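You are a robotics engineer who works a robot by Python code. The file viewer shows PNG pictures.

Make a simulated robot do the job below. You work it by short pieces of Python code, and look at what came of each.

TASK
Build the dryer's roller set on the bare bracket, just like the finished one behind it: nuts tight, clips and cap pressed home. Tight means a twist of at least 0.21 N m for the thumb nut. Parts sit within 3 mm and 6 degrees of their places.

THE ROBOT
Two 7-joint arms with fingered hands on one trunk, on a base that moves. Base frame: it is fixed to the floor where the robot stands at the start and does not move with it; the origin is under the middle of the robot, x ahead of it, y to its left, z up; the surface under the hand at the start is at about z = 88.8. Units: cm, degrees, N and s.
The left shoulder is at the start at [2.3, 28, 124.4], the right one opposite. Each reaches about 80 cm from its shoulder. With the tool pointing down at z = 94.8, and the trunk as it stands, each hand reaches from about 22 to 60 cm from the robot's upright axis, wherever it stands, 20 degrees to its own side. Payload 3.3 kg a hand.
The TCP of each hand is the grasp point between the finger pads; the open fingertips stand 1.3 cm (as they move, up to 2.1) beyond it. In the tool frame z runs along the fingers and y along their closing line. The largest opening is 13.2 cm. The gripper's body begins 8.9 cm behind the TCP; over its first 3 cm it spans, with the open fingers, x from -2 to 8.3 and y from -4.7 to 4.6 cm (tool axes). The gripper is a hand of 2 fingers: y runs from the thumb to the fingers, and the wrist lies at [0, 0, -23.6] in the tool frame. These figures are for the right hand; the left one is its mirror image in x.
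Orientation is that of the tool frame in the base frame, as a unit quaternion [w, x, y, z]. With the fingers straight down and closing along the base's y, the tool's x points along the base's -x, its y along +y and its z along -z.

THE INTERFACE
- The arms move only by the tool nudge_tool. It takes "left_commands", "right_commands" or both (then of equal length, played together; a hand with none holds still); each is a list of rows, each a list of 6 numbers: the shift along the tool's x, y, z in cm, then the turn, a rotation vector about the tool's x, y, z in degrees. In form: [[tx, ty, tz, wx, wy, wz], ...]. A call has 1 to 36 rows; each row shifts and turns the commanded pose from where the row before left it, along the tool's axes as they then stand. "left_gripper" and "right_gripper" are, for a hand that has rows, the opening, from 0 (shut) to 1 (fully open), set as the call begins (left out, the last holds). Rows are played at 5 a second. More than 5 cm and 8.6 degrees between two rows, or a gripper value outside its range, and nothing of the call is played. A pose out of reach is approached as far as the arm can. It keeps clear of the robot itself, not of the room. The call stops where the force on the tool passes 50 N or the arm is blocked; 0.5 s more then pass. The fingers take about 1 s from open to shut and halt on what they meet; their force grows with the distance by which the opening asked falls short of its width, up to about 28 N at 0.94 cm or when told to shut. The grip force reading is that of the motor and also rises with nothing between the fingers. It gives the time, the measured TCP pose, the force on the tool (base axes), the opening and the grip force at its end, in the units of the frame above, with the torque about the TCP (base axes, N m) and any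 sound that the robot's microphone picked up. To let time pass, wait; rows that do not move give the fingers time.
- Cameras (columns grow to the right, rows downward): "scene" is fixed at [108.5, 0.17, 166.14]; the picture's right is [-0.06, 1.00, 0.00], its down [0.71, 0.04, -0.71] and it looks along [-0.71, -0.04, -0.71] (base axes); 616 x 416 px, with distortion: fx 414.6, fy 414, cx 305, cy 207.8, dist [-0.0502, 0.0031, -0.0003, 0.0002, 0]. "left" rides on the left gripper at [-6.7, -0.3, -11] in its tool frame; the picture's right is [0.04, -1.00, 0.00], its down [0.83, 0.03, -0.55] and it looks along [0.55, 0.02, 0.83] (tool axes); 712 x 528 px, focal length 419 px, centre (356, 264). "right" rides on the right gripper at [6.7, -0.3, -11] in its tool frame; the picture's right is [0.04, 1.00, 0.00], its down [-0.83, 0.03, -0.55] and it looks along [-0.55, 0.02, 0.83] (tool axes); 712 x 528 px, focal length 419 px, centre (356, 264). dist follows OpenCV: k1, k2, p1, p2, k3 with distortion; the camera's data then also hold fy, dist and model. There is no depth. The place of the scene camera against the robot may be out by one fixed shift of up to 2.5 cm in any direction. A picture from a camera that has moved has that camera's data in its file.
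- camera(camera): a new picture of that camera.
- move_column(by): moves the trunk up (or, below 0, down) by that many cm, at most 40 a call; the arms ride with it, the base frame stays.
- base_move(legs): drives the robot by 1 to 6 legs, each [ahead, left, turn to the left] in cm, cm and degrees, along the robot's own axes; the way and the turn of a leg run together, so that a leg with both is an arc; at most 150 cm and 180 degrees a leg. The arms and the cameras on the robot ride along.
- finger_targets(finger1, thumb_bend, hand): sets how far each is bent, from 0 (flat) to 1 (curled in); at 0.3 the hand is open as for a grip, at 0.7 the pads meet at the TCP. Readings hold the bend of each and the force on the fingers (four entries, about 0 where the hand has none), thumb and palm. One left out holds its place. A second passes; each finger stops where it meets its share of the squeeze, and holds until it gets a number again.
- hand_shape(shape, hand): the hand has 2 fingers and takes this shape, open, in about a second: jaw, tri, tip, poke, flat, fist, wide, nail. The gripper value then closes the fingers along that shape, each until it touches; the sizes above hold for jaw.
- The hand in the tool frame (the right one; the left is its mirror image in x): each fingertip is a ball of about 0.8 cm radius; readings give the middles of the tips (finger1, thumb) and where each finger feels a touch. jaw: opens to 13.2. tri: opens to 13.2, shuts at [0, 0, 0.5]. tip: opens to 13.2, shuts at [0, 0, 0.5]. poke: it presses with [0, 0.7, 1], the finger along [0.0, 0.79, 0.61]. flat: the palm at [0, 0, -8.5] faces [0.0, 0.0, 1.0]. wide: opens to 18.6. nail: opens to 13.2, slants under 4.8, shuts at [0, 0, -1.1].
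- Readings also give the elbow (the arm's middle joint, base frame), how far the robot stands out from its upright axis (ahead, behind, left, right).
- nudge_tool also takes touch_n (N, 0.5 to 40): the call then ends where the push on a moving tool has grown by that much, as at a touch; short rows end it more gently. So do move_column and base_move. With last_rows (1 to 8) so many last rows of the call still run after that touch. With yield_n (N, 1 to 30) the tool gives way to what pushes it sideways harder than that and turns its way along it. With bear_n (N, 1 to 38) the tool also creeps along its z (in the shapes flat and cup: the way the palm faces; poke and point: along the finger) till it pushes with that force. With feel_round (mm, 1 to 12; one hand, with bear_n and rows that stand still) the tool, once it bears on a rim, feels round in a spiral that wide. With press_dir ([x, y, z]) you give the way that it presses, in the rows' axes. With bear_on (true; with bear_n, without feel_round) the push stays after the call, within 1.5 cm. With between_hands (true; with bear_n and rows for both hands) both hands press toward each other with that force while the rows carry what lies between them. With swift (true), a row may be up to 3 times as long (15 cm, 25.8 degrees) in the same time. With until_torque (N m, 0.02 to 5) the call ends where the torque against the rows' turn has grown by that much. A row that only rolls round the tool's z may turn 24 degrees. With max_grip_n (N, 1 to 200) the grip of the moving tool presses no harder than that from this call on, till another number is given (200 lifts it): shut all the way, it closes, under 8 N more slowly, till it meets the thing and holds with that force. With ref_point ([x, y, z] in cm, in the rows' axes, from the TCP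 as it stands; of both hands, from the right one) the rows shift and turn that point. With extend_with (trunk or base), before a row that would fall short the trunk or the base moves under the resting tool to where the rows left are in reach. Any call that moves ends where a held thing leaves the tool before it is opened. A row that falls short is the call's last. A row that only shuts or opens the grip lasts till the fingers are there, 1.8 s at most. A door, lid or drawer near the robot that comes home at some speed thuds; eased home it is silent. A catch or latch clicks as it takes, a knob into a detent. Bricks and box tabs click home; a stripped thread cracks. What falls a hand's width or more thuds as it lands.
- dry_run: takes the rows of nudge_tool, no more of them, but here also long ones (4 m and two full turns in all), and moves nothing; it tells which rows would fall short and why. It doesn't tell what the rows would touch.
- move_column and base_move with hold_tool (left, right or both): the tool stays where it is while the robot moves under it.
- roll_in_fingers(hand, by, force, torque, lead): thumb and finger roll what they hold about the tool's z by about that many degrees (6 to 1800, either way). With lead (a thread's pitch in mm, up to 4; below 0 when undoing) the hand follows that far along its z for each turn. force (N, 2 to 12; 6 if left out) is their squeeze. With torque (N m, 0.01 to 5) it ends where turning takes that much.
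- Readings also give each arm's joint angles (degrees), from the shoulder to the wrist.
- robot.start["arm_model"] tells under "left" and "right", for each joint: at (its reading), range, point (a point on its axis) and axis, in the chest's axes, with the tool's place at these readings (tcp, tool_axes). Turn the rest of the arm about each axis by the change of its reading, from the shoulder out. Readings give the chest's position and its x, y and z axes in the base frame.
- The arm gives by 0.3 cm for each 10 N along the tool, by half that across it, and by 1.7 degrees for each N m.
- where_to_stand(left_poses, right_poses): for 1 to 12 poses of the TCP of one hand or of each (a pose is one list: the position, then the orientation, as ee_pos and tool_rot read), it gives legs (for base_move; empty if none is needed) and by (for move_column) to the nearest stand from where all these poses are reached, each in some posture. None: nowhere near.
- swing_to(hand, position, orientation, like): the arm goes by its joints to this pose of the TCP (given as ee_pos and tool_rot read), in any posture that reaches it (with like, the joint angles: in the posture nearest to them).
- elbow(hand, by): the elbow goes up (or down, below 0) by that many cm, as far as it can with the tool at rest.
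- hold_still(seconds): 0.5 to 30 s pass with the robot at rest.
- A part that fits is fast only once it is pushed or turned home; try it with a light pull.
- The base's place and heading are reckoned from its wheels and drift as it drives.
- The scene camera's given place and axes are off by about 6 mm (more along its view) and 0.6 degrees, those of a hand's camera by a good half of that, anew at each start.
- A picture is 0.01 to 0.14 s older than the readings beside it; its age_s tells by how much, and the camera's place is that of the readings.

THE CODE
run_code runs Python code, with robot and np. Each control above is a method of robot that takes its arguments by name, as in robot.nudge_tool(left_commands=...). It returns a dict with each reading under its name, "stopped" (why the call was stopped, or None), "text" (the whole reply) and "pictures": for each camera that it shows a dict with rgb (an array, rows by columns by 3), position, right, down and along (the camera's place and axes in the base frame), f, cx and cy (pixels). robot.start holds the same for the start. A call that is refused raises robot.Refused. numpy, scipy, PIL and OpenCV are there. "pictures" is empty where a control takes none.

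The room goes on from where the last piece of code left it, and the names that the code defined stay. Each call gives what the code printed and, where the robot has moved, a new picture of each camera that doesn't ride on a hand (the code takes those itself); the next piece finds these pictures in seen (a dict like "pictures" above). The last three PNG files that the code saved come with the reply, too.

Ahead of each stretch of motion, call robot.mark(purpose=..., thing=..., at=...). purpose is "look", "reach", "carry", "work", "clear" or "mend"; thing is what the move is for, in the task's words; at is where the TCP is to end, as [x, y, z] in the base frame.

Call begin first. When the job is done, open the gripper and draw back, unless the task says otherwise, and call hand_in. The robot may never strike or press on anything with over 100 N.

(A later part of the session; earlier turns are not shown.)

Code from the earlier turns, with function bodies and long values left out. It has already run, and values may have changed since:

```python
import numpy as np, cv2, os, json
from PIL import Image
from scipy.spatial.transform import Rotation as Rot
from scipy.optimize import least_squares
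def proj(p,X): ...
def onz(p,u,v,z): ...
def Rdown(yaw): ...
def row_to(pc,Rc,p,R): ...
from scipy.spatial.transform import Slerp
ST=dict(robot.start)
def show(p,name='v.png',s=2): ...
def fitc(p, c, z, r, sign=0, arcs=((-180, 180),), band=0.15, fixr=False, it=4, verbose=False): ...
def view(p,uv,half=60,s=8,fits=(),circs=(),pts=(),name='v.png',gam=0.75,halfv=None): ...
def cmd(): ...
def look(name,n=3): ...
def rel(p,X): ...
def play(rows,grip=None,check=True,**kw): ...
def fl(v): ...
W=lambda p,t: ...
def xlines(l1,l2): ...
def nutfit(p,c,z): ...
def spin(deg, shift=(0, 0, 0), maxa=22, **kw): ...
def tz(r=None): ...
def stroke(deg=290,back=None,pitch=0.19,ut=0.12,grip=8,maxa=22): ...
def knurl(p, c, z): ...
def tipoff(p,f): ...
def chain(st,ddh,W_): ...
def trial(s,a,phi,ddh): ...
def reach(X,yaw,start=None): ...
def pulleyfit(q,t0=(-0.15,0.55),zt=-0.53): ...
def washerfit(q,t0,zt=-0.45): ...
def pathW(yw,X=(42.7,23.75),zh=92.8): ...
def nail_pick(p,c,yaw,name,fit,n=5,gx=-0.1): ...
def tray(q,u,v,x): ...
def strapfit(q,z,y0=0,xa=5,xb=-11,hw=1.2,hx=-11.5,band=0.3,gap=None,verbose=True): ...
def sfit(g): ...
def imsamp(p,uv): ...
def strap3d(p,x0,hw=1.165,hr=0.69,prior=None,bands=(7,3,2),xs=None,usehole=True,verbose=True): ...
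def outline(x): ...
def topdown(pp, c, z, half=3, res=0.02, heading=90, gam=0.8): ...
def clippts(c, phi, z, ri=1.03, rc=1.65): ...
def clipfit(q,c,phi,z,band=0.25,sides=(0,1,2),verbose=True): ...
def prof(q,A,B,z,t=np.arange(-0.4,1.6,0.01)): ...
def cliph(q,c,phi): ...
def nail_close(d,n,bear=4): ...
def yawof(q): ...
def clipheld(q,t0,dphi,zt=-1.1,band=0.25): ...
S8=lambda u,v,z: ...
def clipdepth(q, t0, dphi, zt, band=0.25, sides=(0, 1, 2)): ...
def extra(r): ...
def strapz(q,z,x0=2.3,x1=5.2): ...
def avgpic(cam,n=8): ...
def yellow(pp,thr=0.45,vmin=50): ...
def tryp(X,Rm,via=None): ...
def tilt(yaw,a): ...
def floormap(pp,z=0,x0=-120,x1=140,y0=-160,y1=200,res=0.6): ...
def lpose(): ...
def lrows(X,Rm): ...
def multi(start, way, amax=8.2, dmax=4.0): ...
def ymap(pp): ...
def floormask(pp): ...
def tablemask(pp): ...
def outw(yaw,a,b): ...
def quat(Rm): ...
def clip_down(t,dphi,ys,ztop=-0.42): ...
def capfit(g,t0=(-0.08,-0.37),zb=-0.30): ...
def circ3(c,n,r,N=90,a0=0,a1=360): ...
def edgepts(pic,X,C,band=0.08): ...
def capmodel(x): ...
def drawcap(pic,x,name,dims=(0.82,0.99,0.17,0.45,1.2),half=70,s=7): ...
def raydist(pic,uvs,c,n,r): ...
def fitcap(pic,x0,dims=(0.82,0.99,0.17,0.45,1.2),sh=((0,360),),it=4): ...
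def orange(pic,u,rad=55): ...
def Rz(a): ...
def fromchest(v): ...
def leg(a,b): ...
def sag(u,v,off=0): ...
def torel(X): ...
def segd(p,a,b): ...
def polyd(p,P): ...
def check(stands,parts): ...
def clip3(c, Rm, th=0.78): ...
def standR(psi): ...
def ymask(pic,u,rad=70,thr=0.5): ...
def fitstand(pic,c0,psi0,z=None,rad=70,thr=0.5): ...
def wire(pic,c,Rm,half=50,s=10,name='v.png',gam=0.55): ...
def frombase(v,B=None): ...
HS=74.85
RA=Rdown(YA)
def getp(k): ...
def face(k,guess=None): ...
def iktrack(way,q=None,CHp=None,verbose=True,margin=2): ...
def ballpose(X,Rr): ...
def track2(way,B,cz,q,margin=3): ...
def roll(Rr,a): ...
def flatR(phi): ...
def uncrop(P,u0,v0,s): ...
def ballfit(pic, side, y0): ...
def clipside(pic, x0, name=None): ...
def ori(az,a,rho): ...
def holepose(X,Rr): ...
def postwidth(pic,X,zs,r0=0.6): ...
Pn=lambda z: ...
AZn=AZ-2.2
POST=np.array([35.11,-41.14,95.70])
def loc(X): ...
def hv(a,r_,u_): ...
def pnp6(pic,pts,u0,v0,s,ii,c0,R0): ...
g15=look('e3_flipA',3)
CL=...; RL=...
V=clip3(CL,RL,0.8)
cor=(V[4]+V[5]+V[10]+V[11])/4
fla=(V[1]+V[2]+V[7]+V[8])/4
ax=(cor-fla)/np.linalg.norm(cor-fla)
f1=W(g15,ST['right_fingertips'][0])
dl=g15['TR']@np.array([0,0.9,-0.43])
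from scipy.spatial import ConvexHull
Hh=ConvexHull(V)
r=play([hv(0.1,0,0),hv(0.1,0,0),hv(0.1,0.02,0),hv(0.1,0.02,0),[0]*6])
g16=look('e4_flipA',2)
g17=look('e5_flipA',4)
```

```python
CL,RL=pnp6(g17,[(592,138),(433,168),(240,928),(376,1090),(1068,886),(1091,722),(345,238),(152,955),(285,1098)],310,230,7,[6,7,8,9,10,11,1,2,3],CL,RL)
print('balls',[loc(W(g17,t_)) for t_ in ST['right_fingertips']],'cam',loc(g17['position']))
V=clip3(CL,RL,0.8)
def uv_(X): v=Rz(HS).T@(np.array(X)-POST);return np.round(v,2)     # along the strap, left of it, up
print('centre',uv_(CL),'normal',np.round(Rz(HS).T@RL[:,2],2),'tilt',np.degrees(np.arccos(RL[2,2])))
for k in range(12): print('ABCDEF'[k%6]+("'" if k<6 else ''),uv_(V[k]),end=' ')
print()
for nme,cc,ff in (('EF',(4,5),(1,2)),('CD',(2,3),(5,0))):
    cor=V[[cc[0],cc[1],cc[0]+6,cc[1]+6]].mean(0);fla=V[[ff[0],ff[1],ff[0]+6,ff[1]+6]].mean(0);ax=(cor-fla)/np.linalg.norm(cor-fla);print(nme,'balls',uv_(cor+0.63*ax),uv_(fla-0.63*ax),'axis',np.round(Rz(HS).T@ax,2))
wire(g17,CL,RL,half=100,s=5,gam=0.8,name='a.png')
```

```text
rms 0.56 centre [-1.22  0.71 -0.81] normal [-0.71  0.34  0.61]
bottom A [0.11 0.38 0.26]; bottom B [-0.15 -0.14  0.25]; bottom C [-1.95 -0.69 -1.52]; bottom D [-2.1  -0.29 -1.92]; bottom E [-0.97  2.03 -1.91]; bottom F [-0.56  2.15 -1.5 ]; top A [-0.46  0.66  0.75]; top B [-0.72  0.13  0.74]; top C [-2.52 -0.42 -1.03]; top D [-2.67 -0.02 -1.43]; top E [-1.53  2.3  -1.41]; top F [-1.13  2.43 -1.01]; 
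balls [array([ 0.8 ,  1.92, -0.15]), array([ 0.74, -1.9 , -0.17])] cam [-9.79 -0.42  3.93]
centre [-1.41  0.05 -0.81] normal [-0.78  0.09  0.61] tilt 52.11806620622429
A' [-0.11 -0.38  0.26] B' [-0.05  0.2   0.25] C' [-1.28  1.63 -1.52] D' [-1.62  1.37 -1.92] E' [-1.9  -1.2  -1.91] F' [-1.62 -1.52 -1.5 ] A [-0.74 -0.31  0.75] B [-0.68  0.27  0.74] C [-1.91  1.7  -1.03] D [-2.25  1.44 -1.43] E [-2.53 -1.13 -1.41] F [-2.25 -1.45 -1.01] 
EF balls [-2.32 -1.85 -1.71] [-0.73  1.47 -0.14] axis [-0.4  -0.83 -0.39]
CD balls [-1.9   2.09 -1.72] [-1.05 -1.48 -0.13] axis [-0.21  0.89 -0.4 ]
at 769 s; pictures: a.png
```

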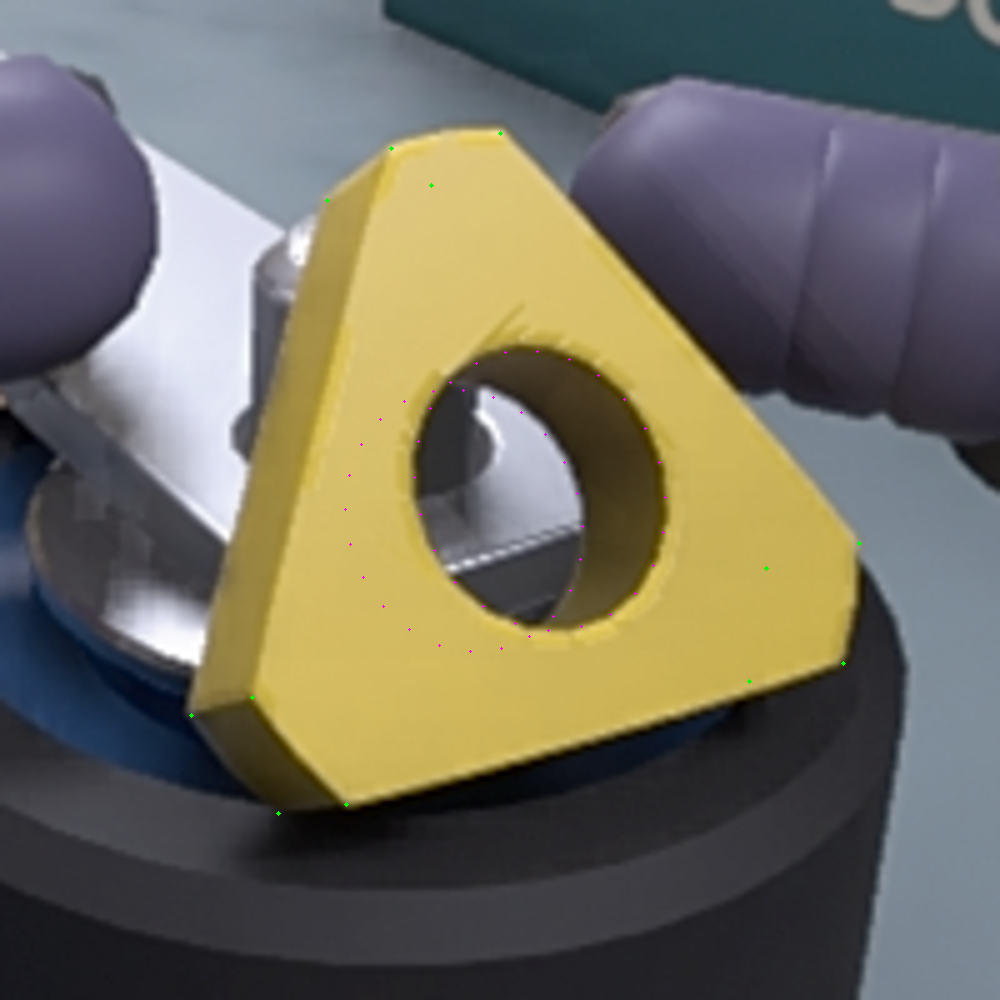

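```python
def marks(k,u=None,half=34,s=7):
    pic=getp(k)
    if u is None:
        ys=[y for y in yellow(pic,0.3) if y[1]>600];u=min(ys,key=lambda y:np.hypot(y[0][0]-356,y[0][1]-240))[0]
    u0,v0=int(u[0]-half),int(u[1]+3-half);im=pic['rgb'].astype(np.float32)
    ch=im[...,2]+0.5*im[...,0]+0.5*im[...,1];med=cv2.medianBlur(np.clip(ch/2,0,255).astype(np.uint8),7).astype(np.float32)*2
    hp=np.clip(128+(ch-med)*7,0,255)[v0:v0+2*half,u0:u0+2*half].astype(np.uint8)
    a=np.array(Image.fromarray(hp).resize((2*half*s,2*half*s),Image.BICUBIC));cv2.putText(a,k,(5,20),0,0.7,255,2);return a
T_=[marks(k) for k in ('h_clip2','g_clip2','g_clip1','g_clip1b','s_postA_clip','p1_postA_clip','g_clip1f','g_clip1t','o_turnA')]
Image.fromarray(np.concatenate([np.concatenate(T_[i:i+3],1) for i in (0,3,6)],0)).save('v.png')
```

```text
at 769 s; pictures: v.png
```

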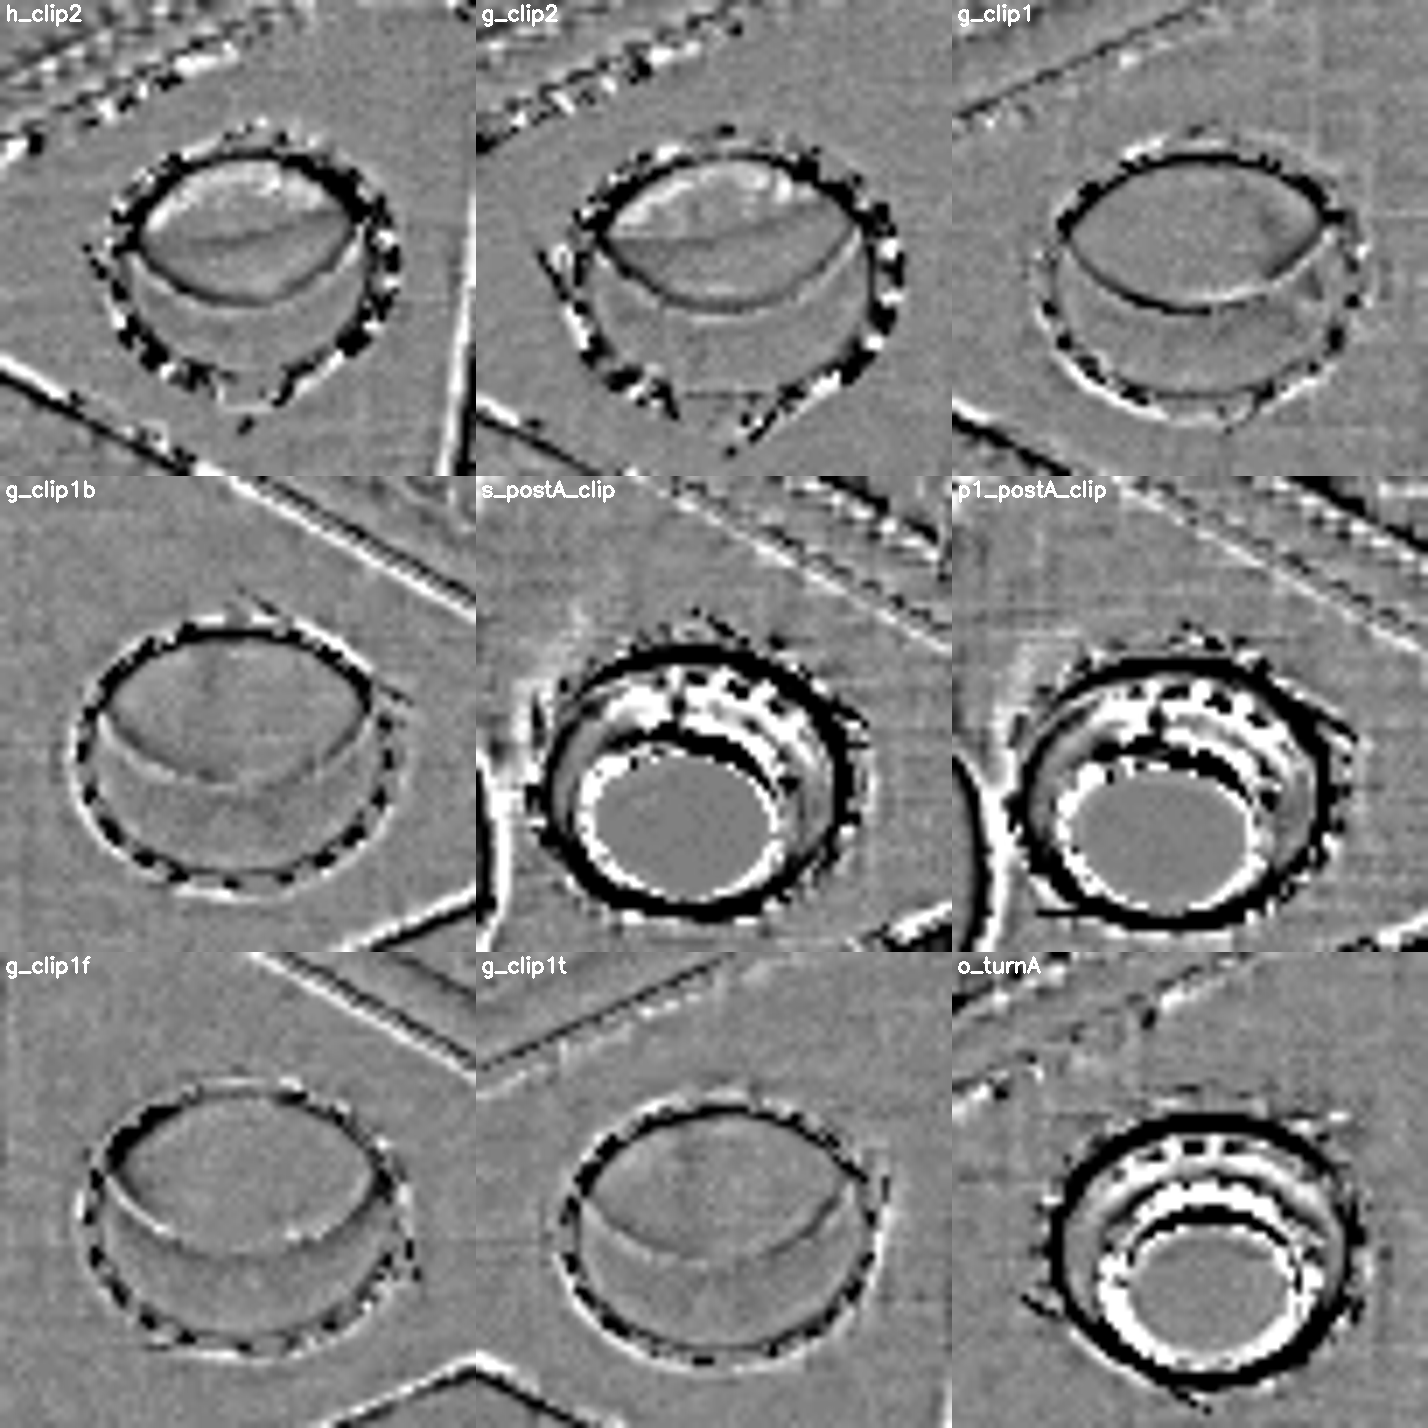

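```python
nC=RL[:,2].copy();V=clip3(CL,RL,0.8);cor=V[[2,3,8,9]].mean(0);aC=(cor-CL)/np.linalg.norm(cor-CL)
RG=np.stack([np.cross(-aC,-nC),-aC,-nC],1);print(np.round(RG,2),np.linalg.det(RG))
dirv=(CL-np.array(g17['position']));dirv/=np.linalg.norm(dirv);TOP=CL-0.12*dirv+0.4*nC
def gp(d): return TOP-RG@np.array([-0.1,0.2,d])      # TCP with the clip's top face at tool depth d
c,R=g17['cmd'],g17['cmdR'];sl=Slerp([0,1],Rot.from_matrix([R,RG]))
way=[(c+[0,0,1.5],R),(c+[0,0,3.0],sl(0.15).as_matrix()),((c+[0,0,3.6])*0.5+gp(3.0)*0.5+[0,0,0.5],sl(0.6).as_matrix()),(gp(2.4),RG)]
rows=multi((c,R),way);print(len(rows),robot.dry_run(right_commands=rows+[[0,0,3,0,0,0]])['text']);print([loc(w[0]) for w in way])
robot.mark(purpose='mend',thing='yellow clip',at=fl(gp(-0.45)))
r=play(rows,grip=3.8/13.2);extra(r);print(r['right_joint angles'],r['right_fingertips'])
g18=look('h_leanA',5);wire(g18,CL,RL,half=110,s=5,gam=0.75,name='a.png')
```

```text
[[-0.27  0.92  0.29]
 [ 0.68 -0.03  0.73]
 [ 0.68  0.4  -0.61]] 1.0
11 every row is in reach
right fingertips at the last pose, as now bent (base frame): [[35.8, -43.2, 96.3], [32.4, -43.0, 94.8]]
[array([1.88, 0.02, 1.6 ]), array([1.88, 0.02, 3.1 ]), array([-0.98,  0.84,  3.01]), array([-3.42,  1.46,  0.96])]
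t 771.5 p [33.75, -44.55, 96.76] yaw -91.7 tilt 52.4 F [0.9, -0.2, 0.4] w 3.63 g 0.2 stop: None
[]
[-64.2, 106.0, -23.7, 79.4, 51.9, 47.3, 133.3] [[-0.07, 2.71, -1.1], [0.02, -2.8, -1.18]]
at 772 s; pictures: scene, a.png
```

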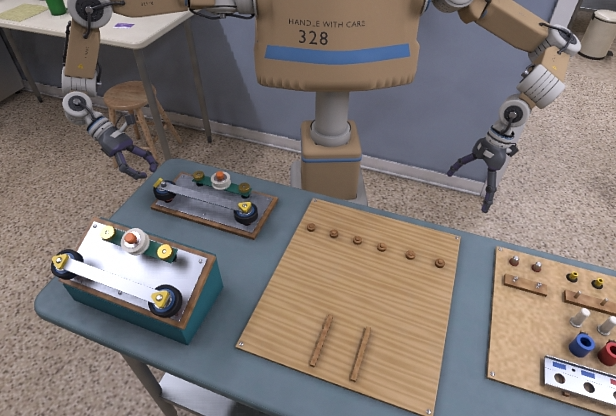

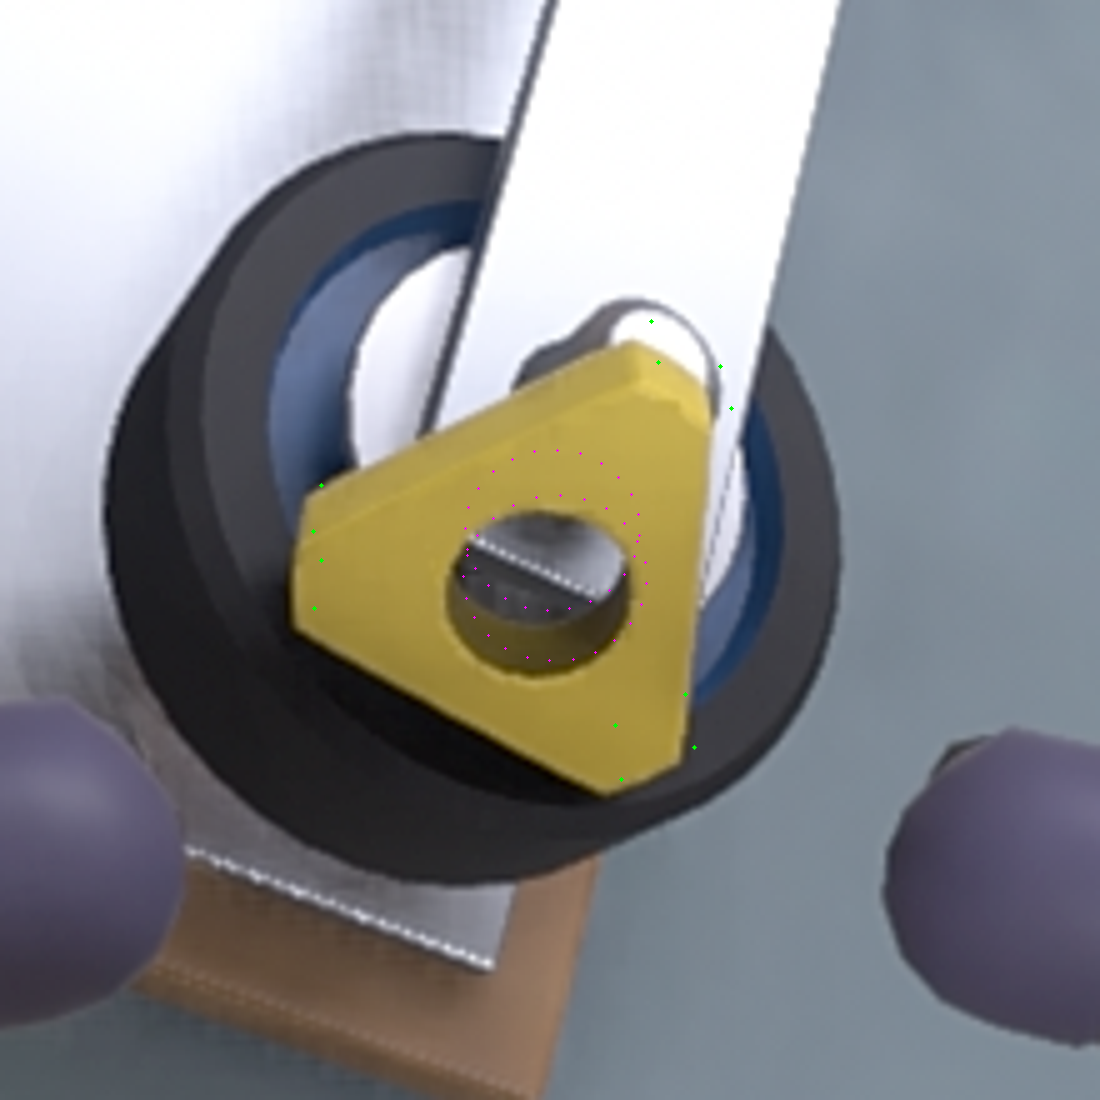

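```python
def virt(pic):
    Q=Rdown(0)@pic['TR'].T;v=dict(pic)
    v['position']=Q@(np.array(pic['position'])-pic['T'])
    for k in ('right','down','along'): v[k]=Q@np.array(pic[k])
    v['T']=np.zeros(3);v['TR']=Rdown(0);return v
v18=virt(g18);t,dphi,fh=clipdepth(v18,[-0.15,0.1,2.45],-90,2.45,band=0.15)
u=proj(g18,CL)[0];u0,v0=int(u[0]-110),int(u[1]-110)
o18=uncrop([(711,426),(640,383),(297,548),(295,627),(607,796),(680,763),(633,340),(307,497)],u0,v0,5);i18=[6,7,8,9,10,11,1,2]
o17=uncrop([(592,138),(433,168),(240,928),(376,1090),(1068,886),(1091,722),(345,238),(152,955),(285,1098)],310,230,7);i17=[6,7,8,9,10,11,1,2,3]
def res(x):
    Rk=Rot.from_rotvec(x[3:6]).as_matrix()@RL
    return np.r_[(proj(g18,clip3(x[:3],Rk,0.8)[i18])-o18).ravel(),(proj(g17,clip3(x[:3]+x[6:9],Rk,0.8)[i17])-o17).ravel(),x[6:9]*4]
s_=least_squares(res,np.r_[CL,0,0,0,0,0,0]);CL2=s_.x[:3];RL2=Rot.from_rotvec(s_.x[3:6]).as_matrix()@RL;print(np.round(s_.x,3),np.sqrt(np.mean(s_.fun**2)))
n2=RL2[:,2];V=clip3(CL2,RL2,0.8);a2=V[[2,3,8,9]].mean(0)-CL2;a2/=np.linalg.norm(a2)
print('top rel',np.round(rel(g18,CL2+0.4*n2),2),'normal in tool (deg)',np.round(np.degrees(g18['TR'].T@n2)[:2],1),'corner',np.round(np.degrees((g18['TR'].T@a2)[0]),1))
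c,R=g18['cmd'],g18['cmdR'];G1=c+R@np.array([0,0,2.9]);hov=np.r_[35.1,-41.2,96.9]-RA@np.array([-0.13,0.1,0]);sl=Slerp([0,1],Rot.from_matrix([R,RA]))
way=[(G1,R),(G1+n2*1.2+[0,0,1.2],R),(G1+n2*1.0+[0,0,3.5],sl(0.2).as_matrix()),(hov+[-0.3,-1,1.6],sl(0.7).as_matrix()),(hov,RA),(hov-[0,0,2.3],RA)]
rows=[];pc,Rc=c,R
for pp_,RR_ in way: rows.append(row_to(pc,Rc,pp_,RR_));pc,Rc=pp_,RR_
print(robot.dry_run(right_commands=rows)['text'],ST['right_elbow'])
view(v18,fh['uv'],half=110,s=5,fits=[fh],name='a.png')
```

```text
clip top [-0.05  0.07  2.14] dphi -89.8 ri [1.09 1.07 1.09] r 0.624 inl 0.88
[ 34.61 -42.59  94.8    0.    -0.01  -0.     0.09   0.11   0.09] 0.46451602398822744
top rel [-0.22  0.09  2.47] normal in tool (deg) [ 0.2 -0.3] corner 0.1
every row is in reach
right fingertips at the last pose, as now bent (base frame): [[35.7, -38.7, 95.7], [34.2, -44.0, 95.8]] [17.14, -54.82, 133.37]
at 772 s; pictures: scene, a.png
```

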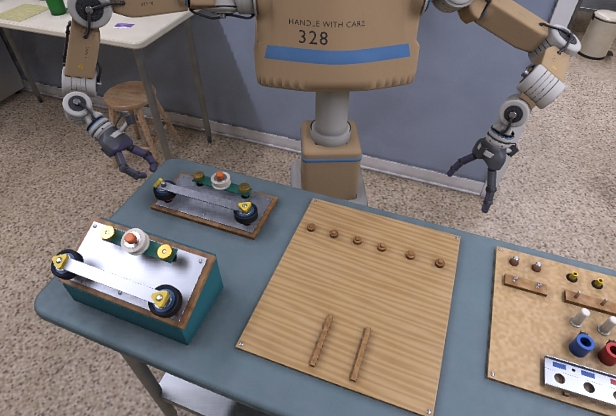

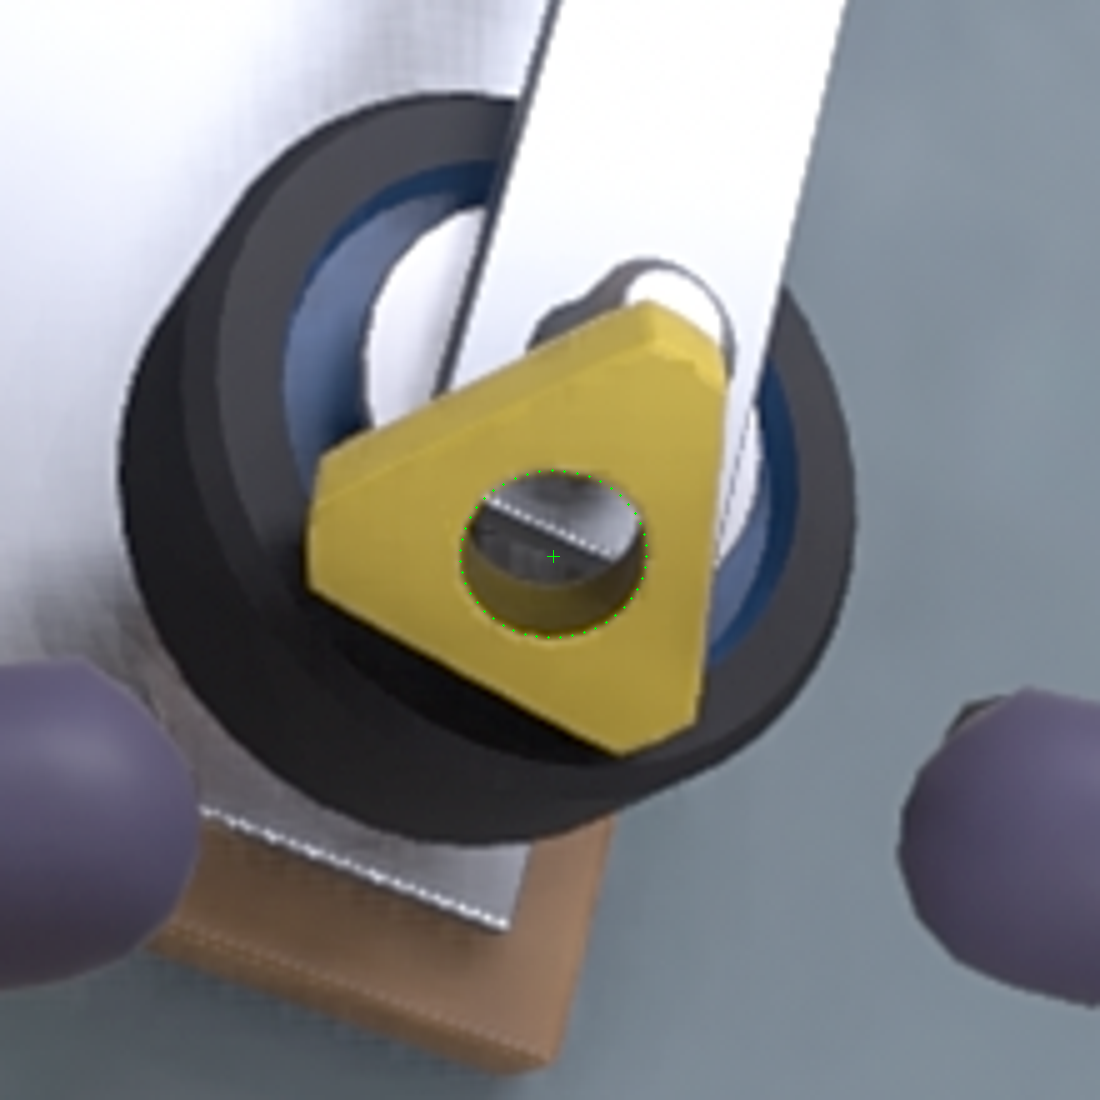

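```python
d=np.array([-0.08+0.1,0.08-0.2,2.2+0.30])
r=play([[float(d[0]*.6),float(d[1]*.6),float(d[2]*0.4),0,0,0],[float(d[0]*.4),float(d[1]*.4),float(d[2]*0.4),0,0,0],[0,0,float(d[2]*0.2),0,0,0]]);print(r['right_joint angles'],r['right_fingertips'],r['right_finger forces'])
g19=look('g_leanA',5);v19=virt(g19);t,dphi,fh=clipdepth(v19,[-0.1,0.2,-0.3],-90,-0.3,band=0.15)
ref=getp('g_clip1t');a=view(v19,[366,262],half=95,s=4,fits=[fh],name=None,halfv=80);b=view(ref,[366,262],half=95,s=4,name=None,halfv=80);Image.fromarray(np.concatenate([a,b],1)).save('a.png')
print(g19['T']-g19['cmd'],g19['cmdR'].T@(g19['T']-g19['cmd']))
```

```text
t 772.6 p [34.13, -42.66, 95.09] yaw -91.9 tilt 52.5 F [0.9, -0.9, 0.8] w 3.63 g 0.0 stop: None
[-67.5, 104.8, -15.4, 82.7, 42.4, 45.6, 127.0] [[-0.07, 2.71, -1.1], [0.02, -2.8, -1.18]] [0.0, 0.0, 0.1, 0.0, 0.0, 0.1]
clip top [-0.03  0.33 -0.42] dphi -90.0 ri [1.08 1.1  1.09] r 0.621 inl 0.89
[-0.03  0.03 -0.01] [ 0.02 -0.03  0.02]
at 773 s; pictures: scene, a.png
```

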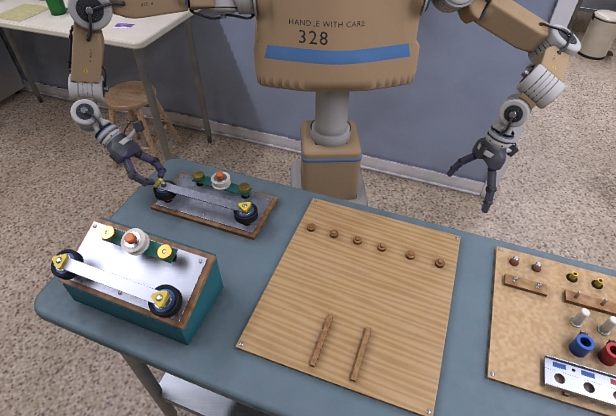

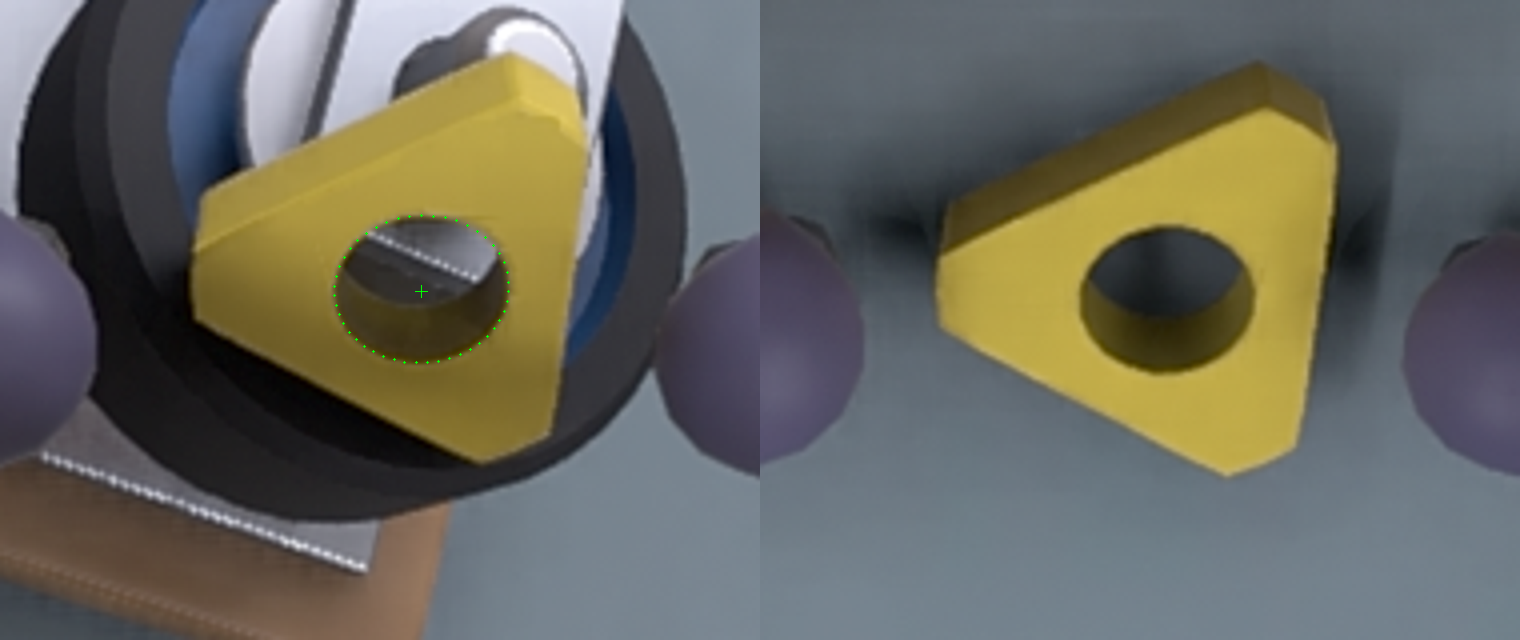

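```python
print(cmd())
print(n2)
```

```text
(array([ 34.15, -42.64,  95.13]), array([[-0.27,  0.92,  0.29],
       [ 0.68, -0.03,  0.73],
       [ 0.68,  0.4 , -0.61]]))
[-0.29 -0.74  0.61]
at 773 s; pictures: scene
```

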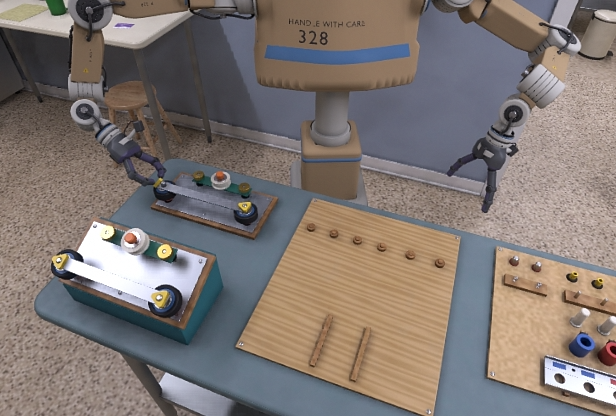

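```python
g20=look('g20');v20=virt(g20)
show(g20,'a.png',1.5)
print(rel(v20,W(v20,[-0.03,0.33,-0.42])))
t,dp,fh=clipdepth(v20,[-0.03,0.33,-0.42],-90,-0.42,sides=(0,2))
view(v20,fh['uv'],half=110,s=4,fits=[fh],name='b.png')
print(ST['right_fingertips'],ST['right_width'])
```

```text
[-0.03  0.33 -0.42]
clip top [-0.04  0.33 -0.4 ] dphi -89.8 ri [1.09 1.09] r 0.623 inl 0.89
[[-0.07, 2.71, -1.1], [0.02, -2.8, -1.18]] 3.63
at 773 s; pictures: scene, a.png, b.png
```

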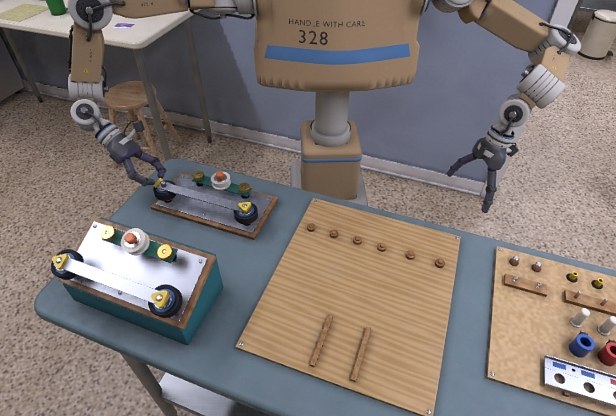

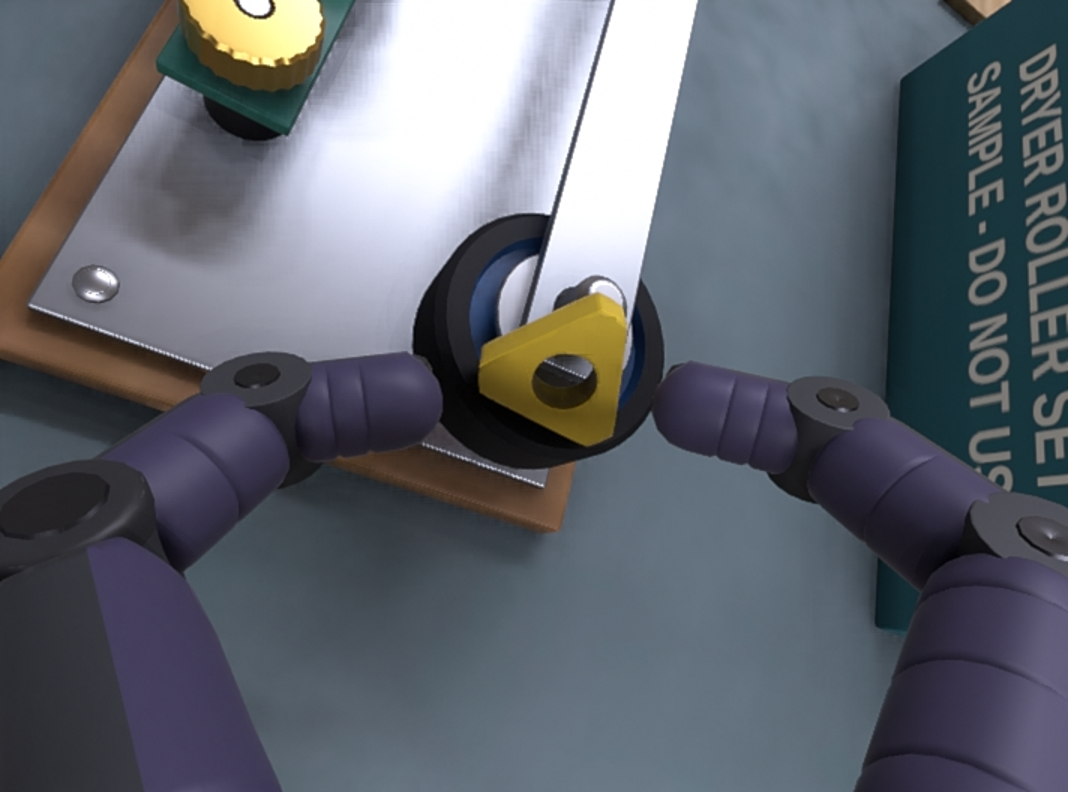

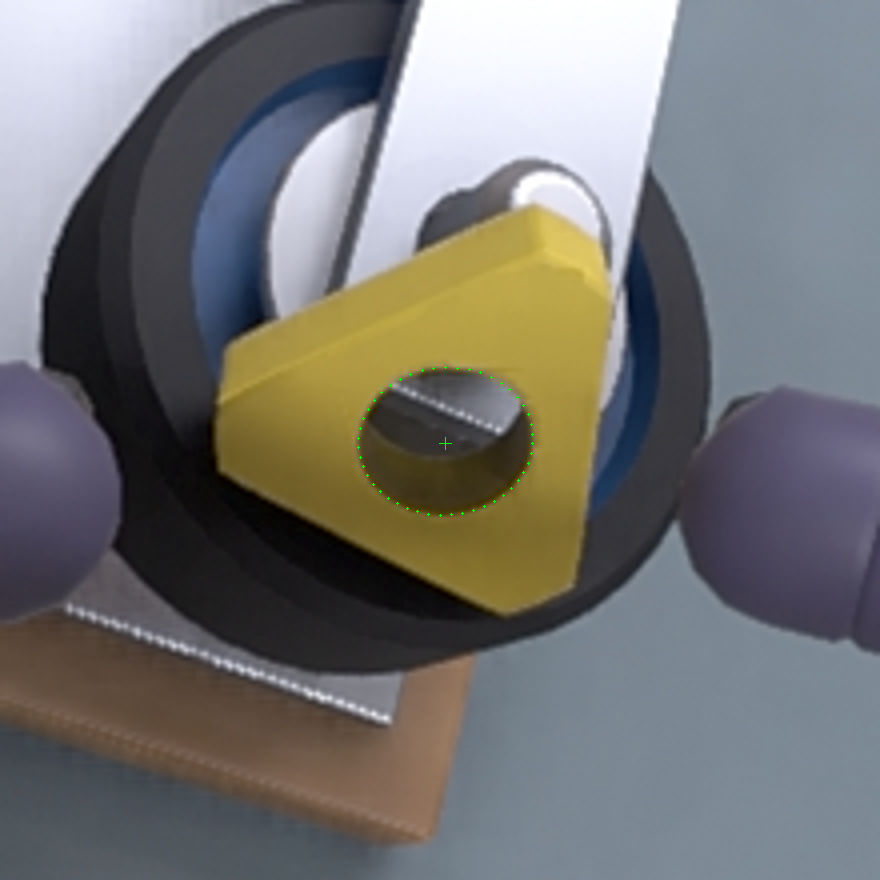

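```python
c,R=cmd()
robot.mark(purpose="mend",thing="clip",at=[float(a) for a in c+R@[0.07,0.09,0.07]])
r=play([[0.07,0.09,0.07,0,0,0]]+[[0]*6]*7,grip=0,max_grip_n=3.5);extra(r)
g21=look('g21');v21=virt(g21);show(g21,'a.png',1.5)
t,dp,fh=clipdepth(v21,[-0.1,0.2,-0.45],-90,-0.45,sides=(0,2))
view(v21,fh['uv'],half=110,s=4,fits=[fh],name='b.png')
print(ST['right_fingertips'],ST['right_width'])
```

```text
t 774.2 p [34.29, -42.64, 95.16] yaw -91.7 tilt 52.4 F [-0.3, -0.4, 1.2] w 2.01 g 3.8 stop: None
[]
clip top [-0.12  0.15 -0.39] dphi -89.7 ri [1.08 1.09] r 0.628 inl 0.88
[[0.0, 1.69, -1.09], [-0.04, -1.99, -1.14]] 2.01
at 774 s; pictures: scene, a.png, b.png
```

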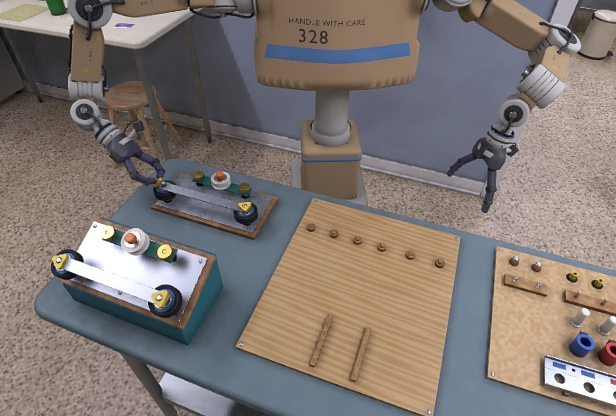

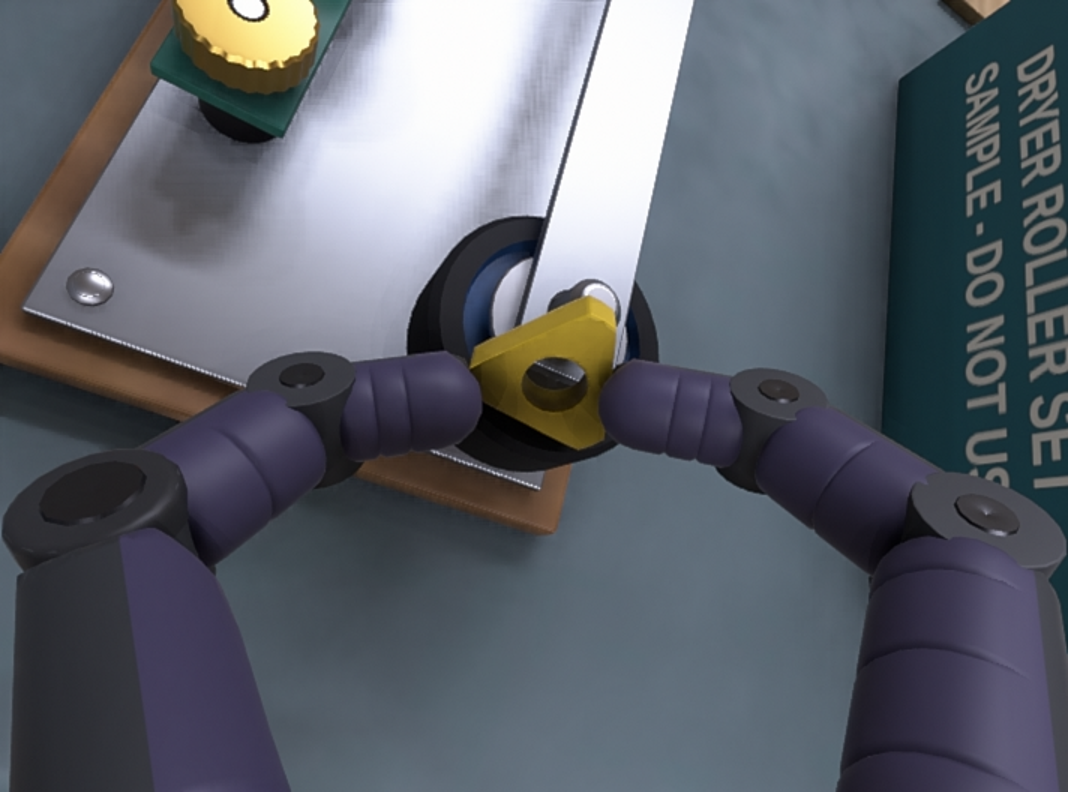

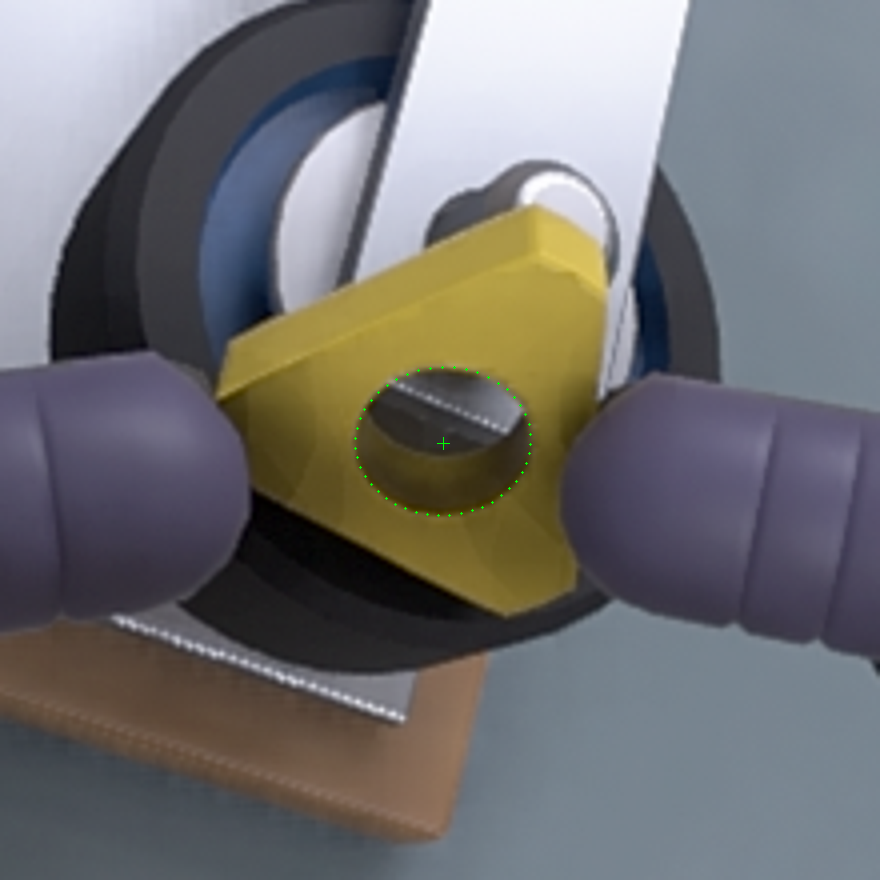

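```python
c,R=cmd()
G1=c.copy();R1=R.copy()
p1=G1+n2*0.7+[0,0,0.9]
robot.mark(purpose="carry",thing="clip",at=[35.2,-41.3,96.9])
rows=multi((c,R),[(p1,R)],dmax=0.4);print(np.round(rows,2))
r=play(rows);extra(r)
g22=look('g22');v22=virt(g22);show(g22,'a.png',1.5)
t,dp,fh=clipdepth(v22,[-0.12,0.15,-0.4],-90,-0.4,sides=(0,2))
view(v22,fh['uv'],half=110,s=4,fits=[fh],name='b.png')
print(ST['right_fingertips'],ST['right_width'])
```

```text
[[ 0.06  0.03 -0.11  0.    0.    0.  ]
 [ 0.11  0.06 -0.23  0.    0.    0.  ]
 [ 0.14  0.08 -0.28  0.    0.    0.  ]
 [ 0.14  0.08 -0.28  0.    0.    0.  ]
 [ 0.11  0.06 -0.23  0.    0.    0.  ]
 [ 0.06  0.03 -0.11  0.    0.    0.  ]]
t 776.1 p [34.09, -43.18, 96.45] yaw -92.0 tilt 52.4 F [0.5, -0.6, 0.1] w 2.0 g 3.3 stop: None
[]
clip top [-0.09  0.15 -0.42] dphi -89.8 ri [1.08 1.08] r 0.631 inl 0.71
[[0.0, 1.69, -1.09], [-0.04, -1.99, -1.14]] 2.0
at 776 s; pictures: scene, a.png, b.png
```

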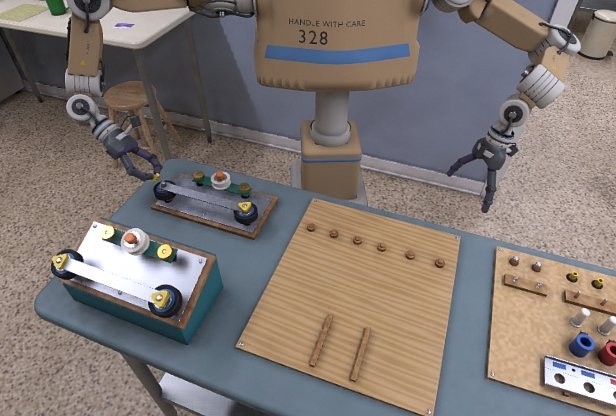

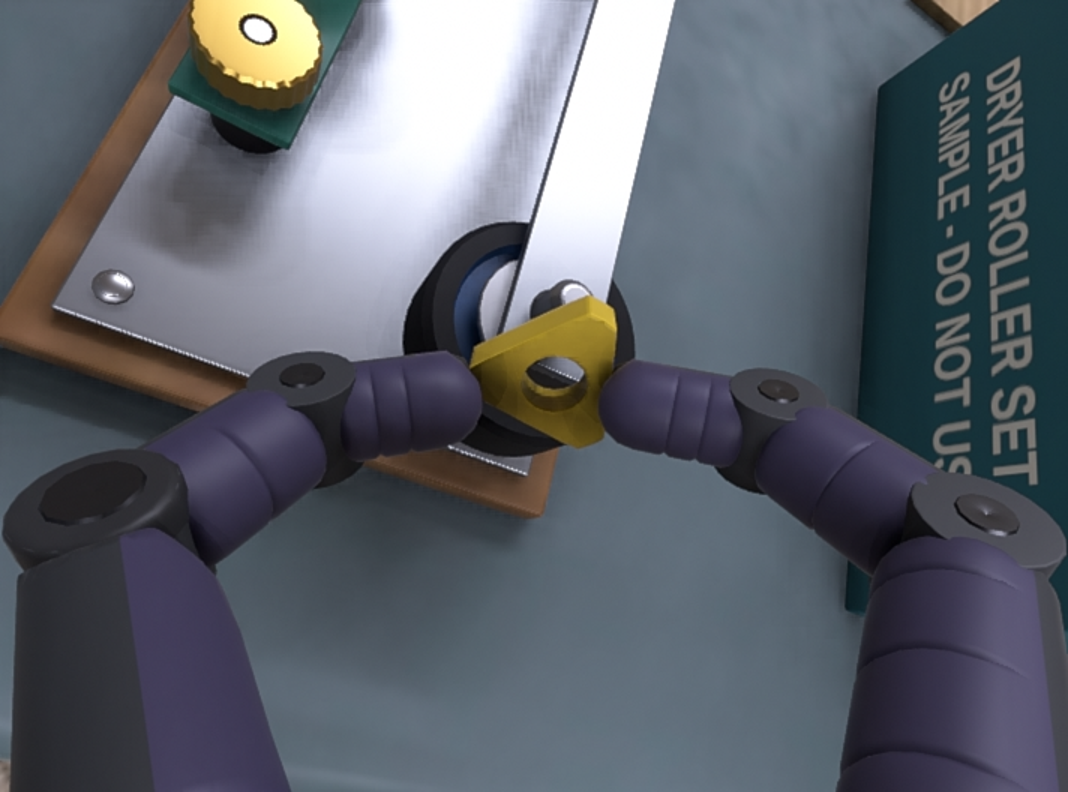

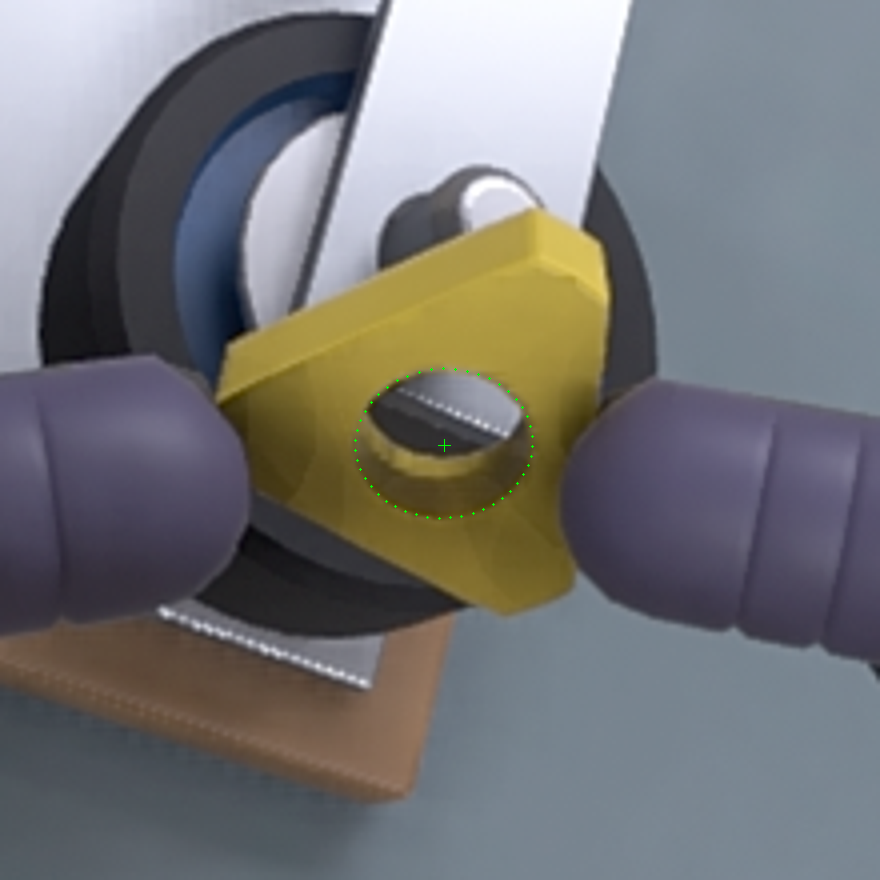

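```python
c,R=cmd()
RA=Rdown(-15.15)
sl=Slerp([0,1],Rot.from_matrix(np.array([R,RA])))
hov=np.array([35.1,-41.2,96.9])-RA@[-0.12,0.13,0]
way=[(np.array([34.3,-42.9,97.7]),sl(0.2).as_matrix()),(hov+[-0.2,-0.6,1.0],sl(0.7).as_matrix()),(hov,RA)]
rows=multi((c,R),way,amax=5.0,dmax=1.0);print(len(rows));
print(robot.dry_run(right_commands=rows)['text'][:600])
# clearance of the clip to the post tip along the way
p,Q=c.copy(),R.copy()
ang=np.radians(np.arange(0,360,10))
for w in rows:
    p=p+Q@np.array(w[:3]);Q=Q@Rot.from_rotvec(np.radians(w[3:])).as_matrix()
    P=np.array([[-0.1+rr*np.cos(a),0.15+rr*np.sin(a),0.15] for a in ang for rr in (0.6,1.2,1.7)])@Q.T+p
    d=np.linalg.norm(P[:,:2]-[35.12,-41.18],axis=1);dz=P[:,2]-95.85
    print(np.round(p,2),'clear %.2f'%np.min(np.hypot(np.maximum(d-0.6,0),np.maximum(dz,0))))
```

```text
19
every row is in reach
right fingertips at the last pose, as now bent (base frame): [[35.4, -39.7, 98.0], [34.4, -43.3, 98.0]]
[ 34.06 -43.02  96.65] clear 1.54
[ 34.13 -43.    97.02] clear 1.75
[ 34.21 -42.96  97.43] clear 1.96
[ 34.28 -42.91  97.67] clear 2.07
[ 34.35 -42.85  97.73] clear 2.07
[ 34.41 -42.77  97.78] clear 2.05
[ 34.46 -42.67  97.81] clear 2.02
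[ 34.52 -42.55  97.84] clear 1.98
[ 34.57 -42.42  97.86] clear 1.94
[ 34.62 -42.28  97.88] clear 1.91
[ 34.66 -42.14  97.89] clear 1.88
[ 34.71 -42.01  97.9 ] clear 1.86
[ 34.75 -41.89  97.9 ] clear 1.84
[ 34.79 -41.78  97.84] clear 1.78
[ 34.83 -41.66  97.7 ] clear 1.64
[ 34.87 -41.55  97.48] clear 1.44
[ 34.91 -41.43  97.23] clear 1.20
[ 34.94 -41.34  97.01] clear 1.00
[ 34.95 -41.29  96.9 ] clear 0.90
at 776 s; pictures: scene
```

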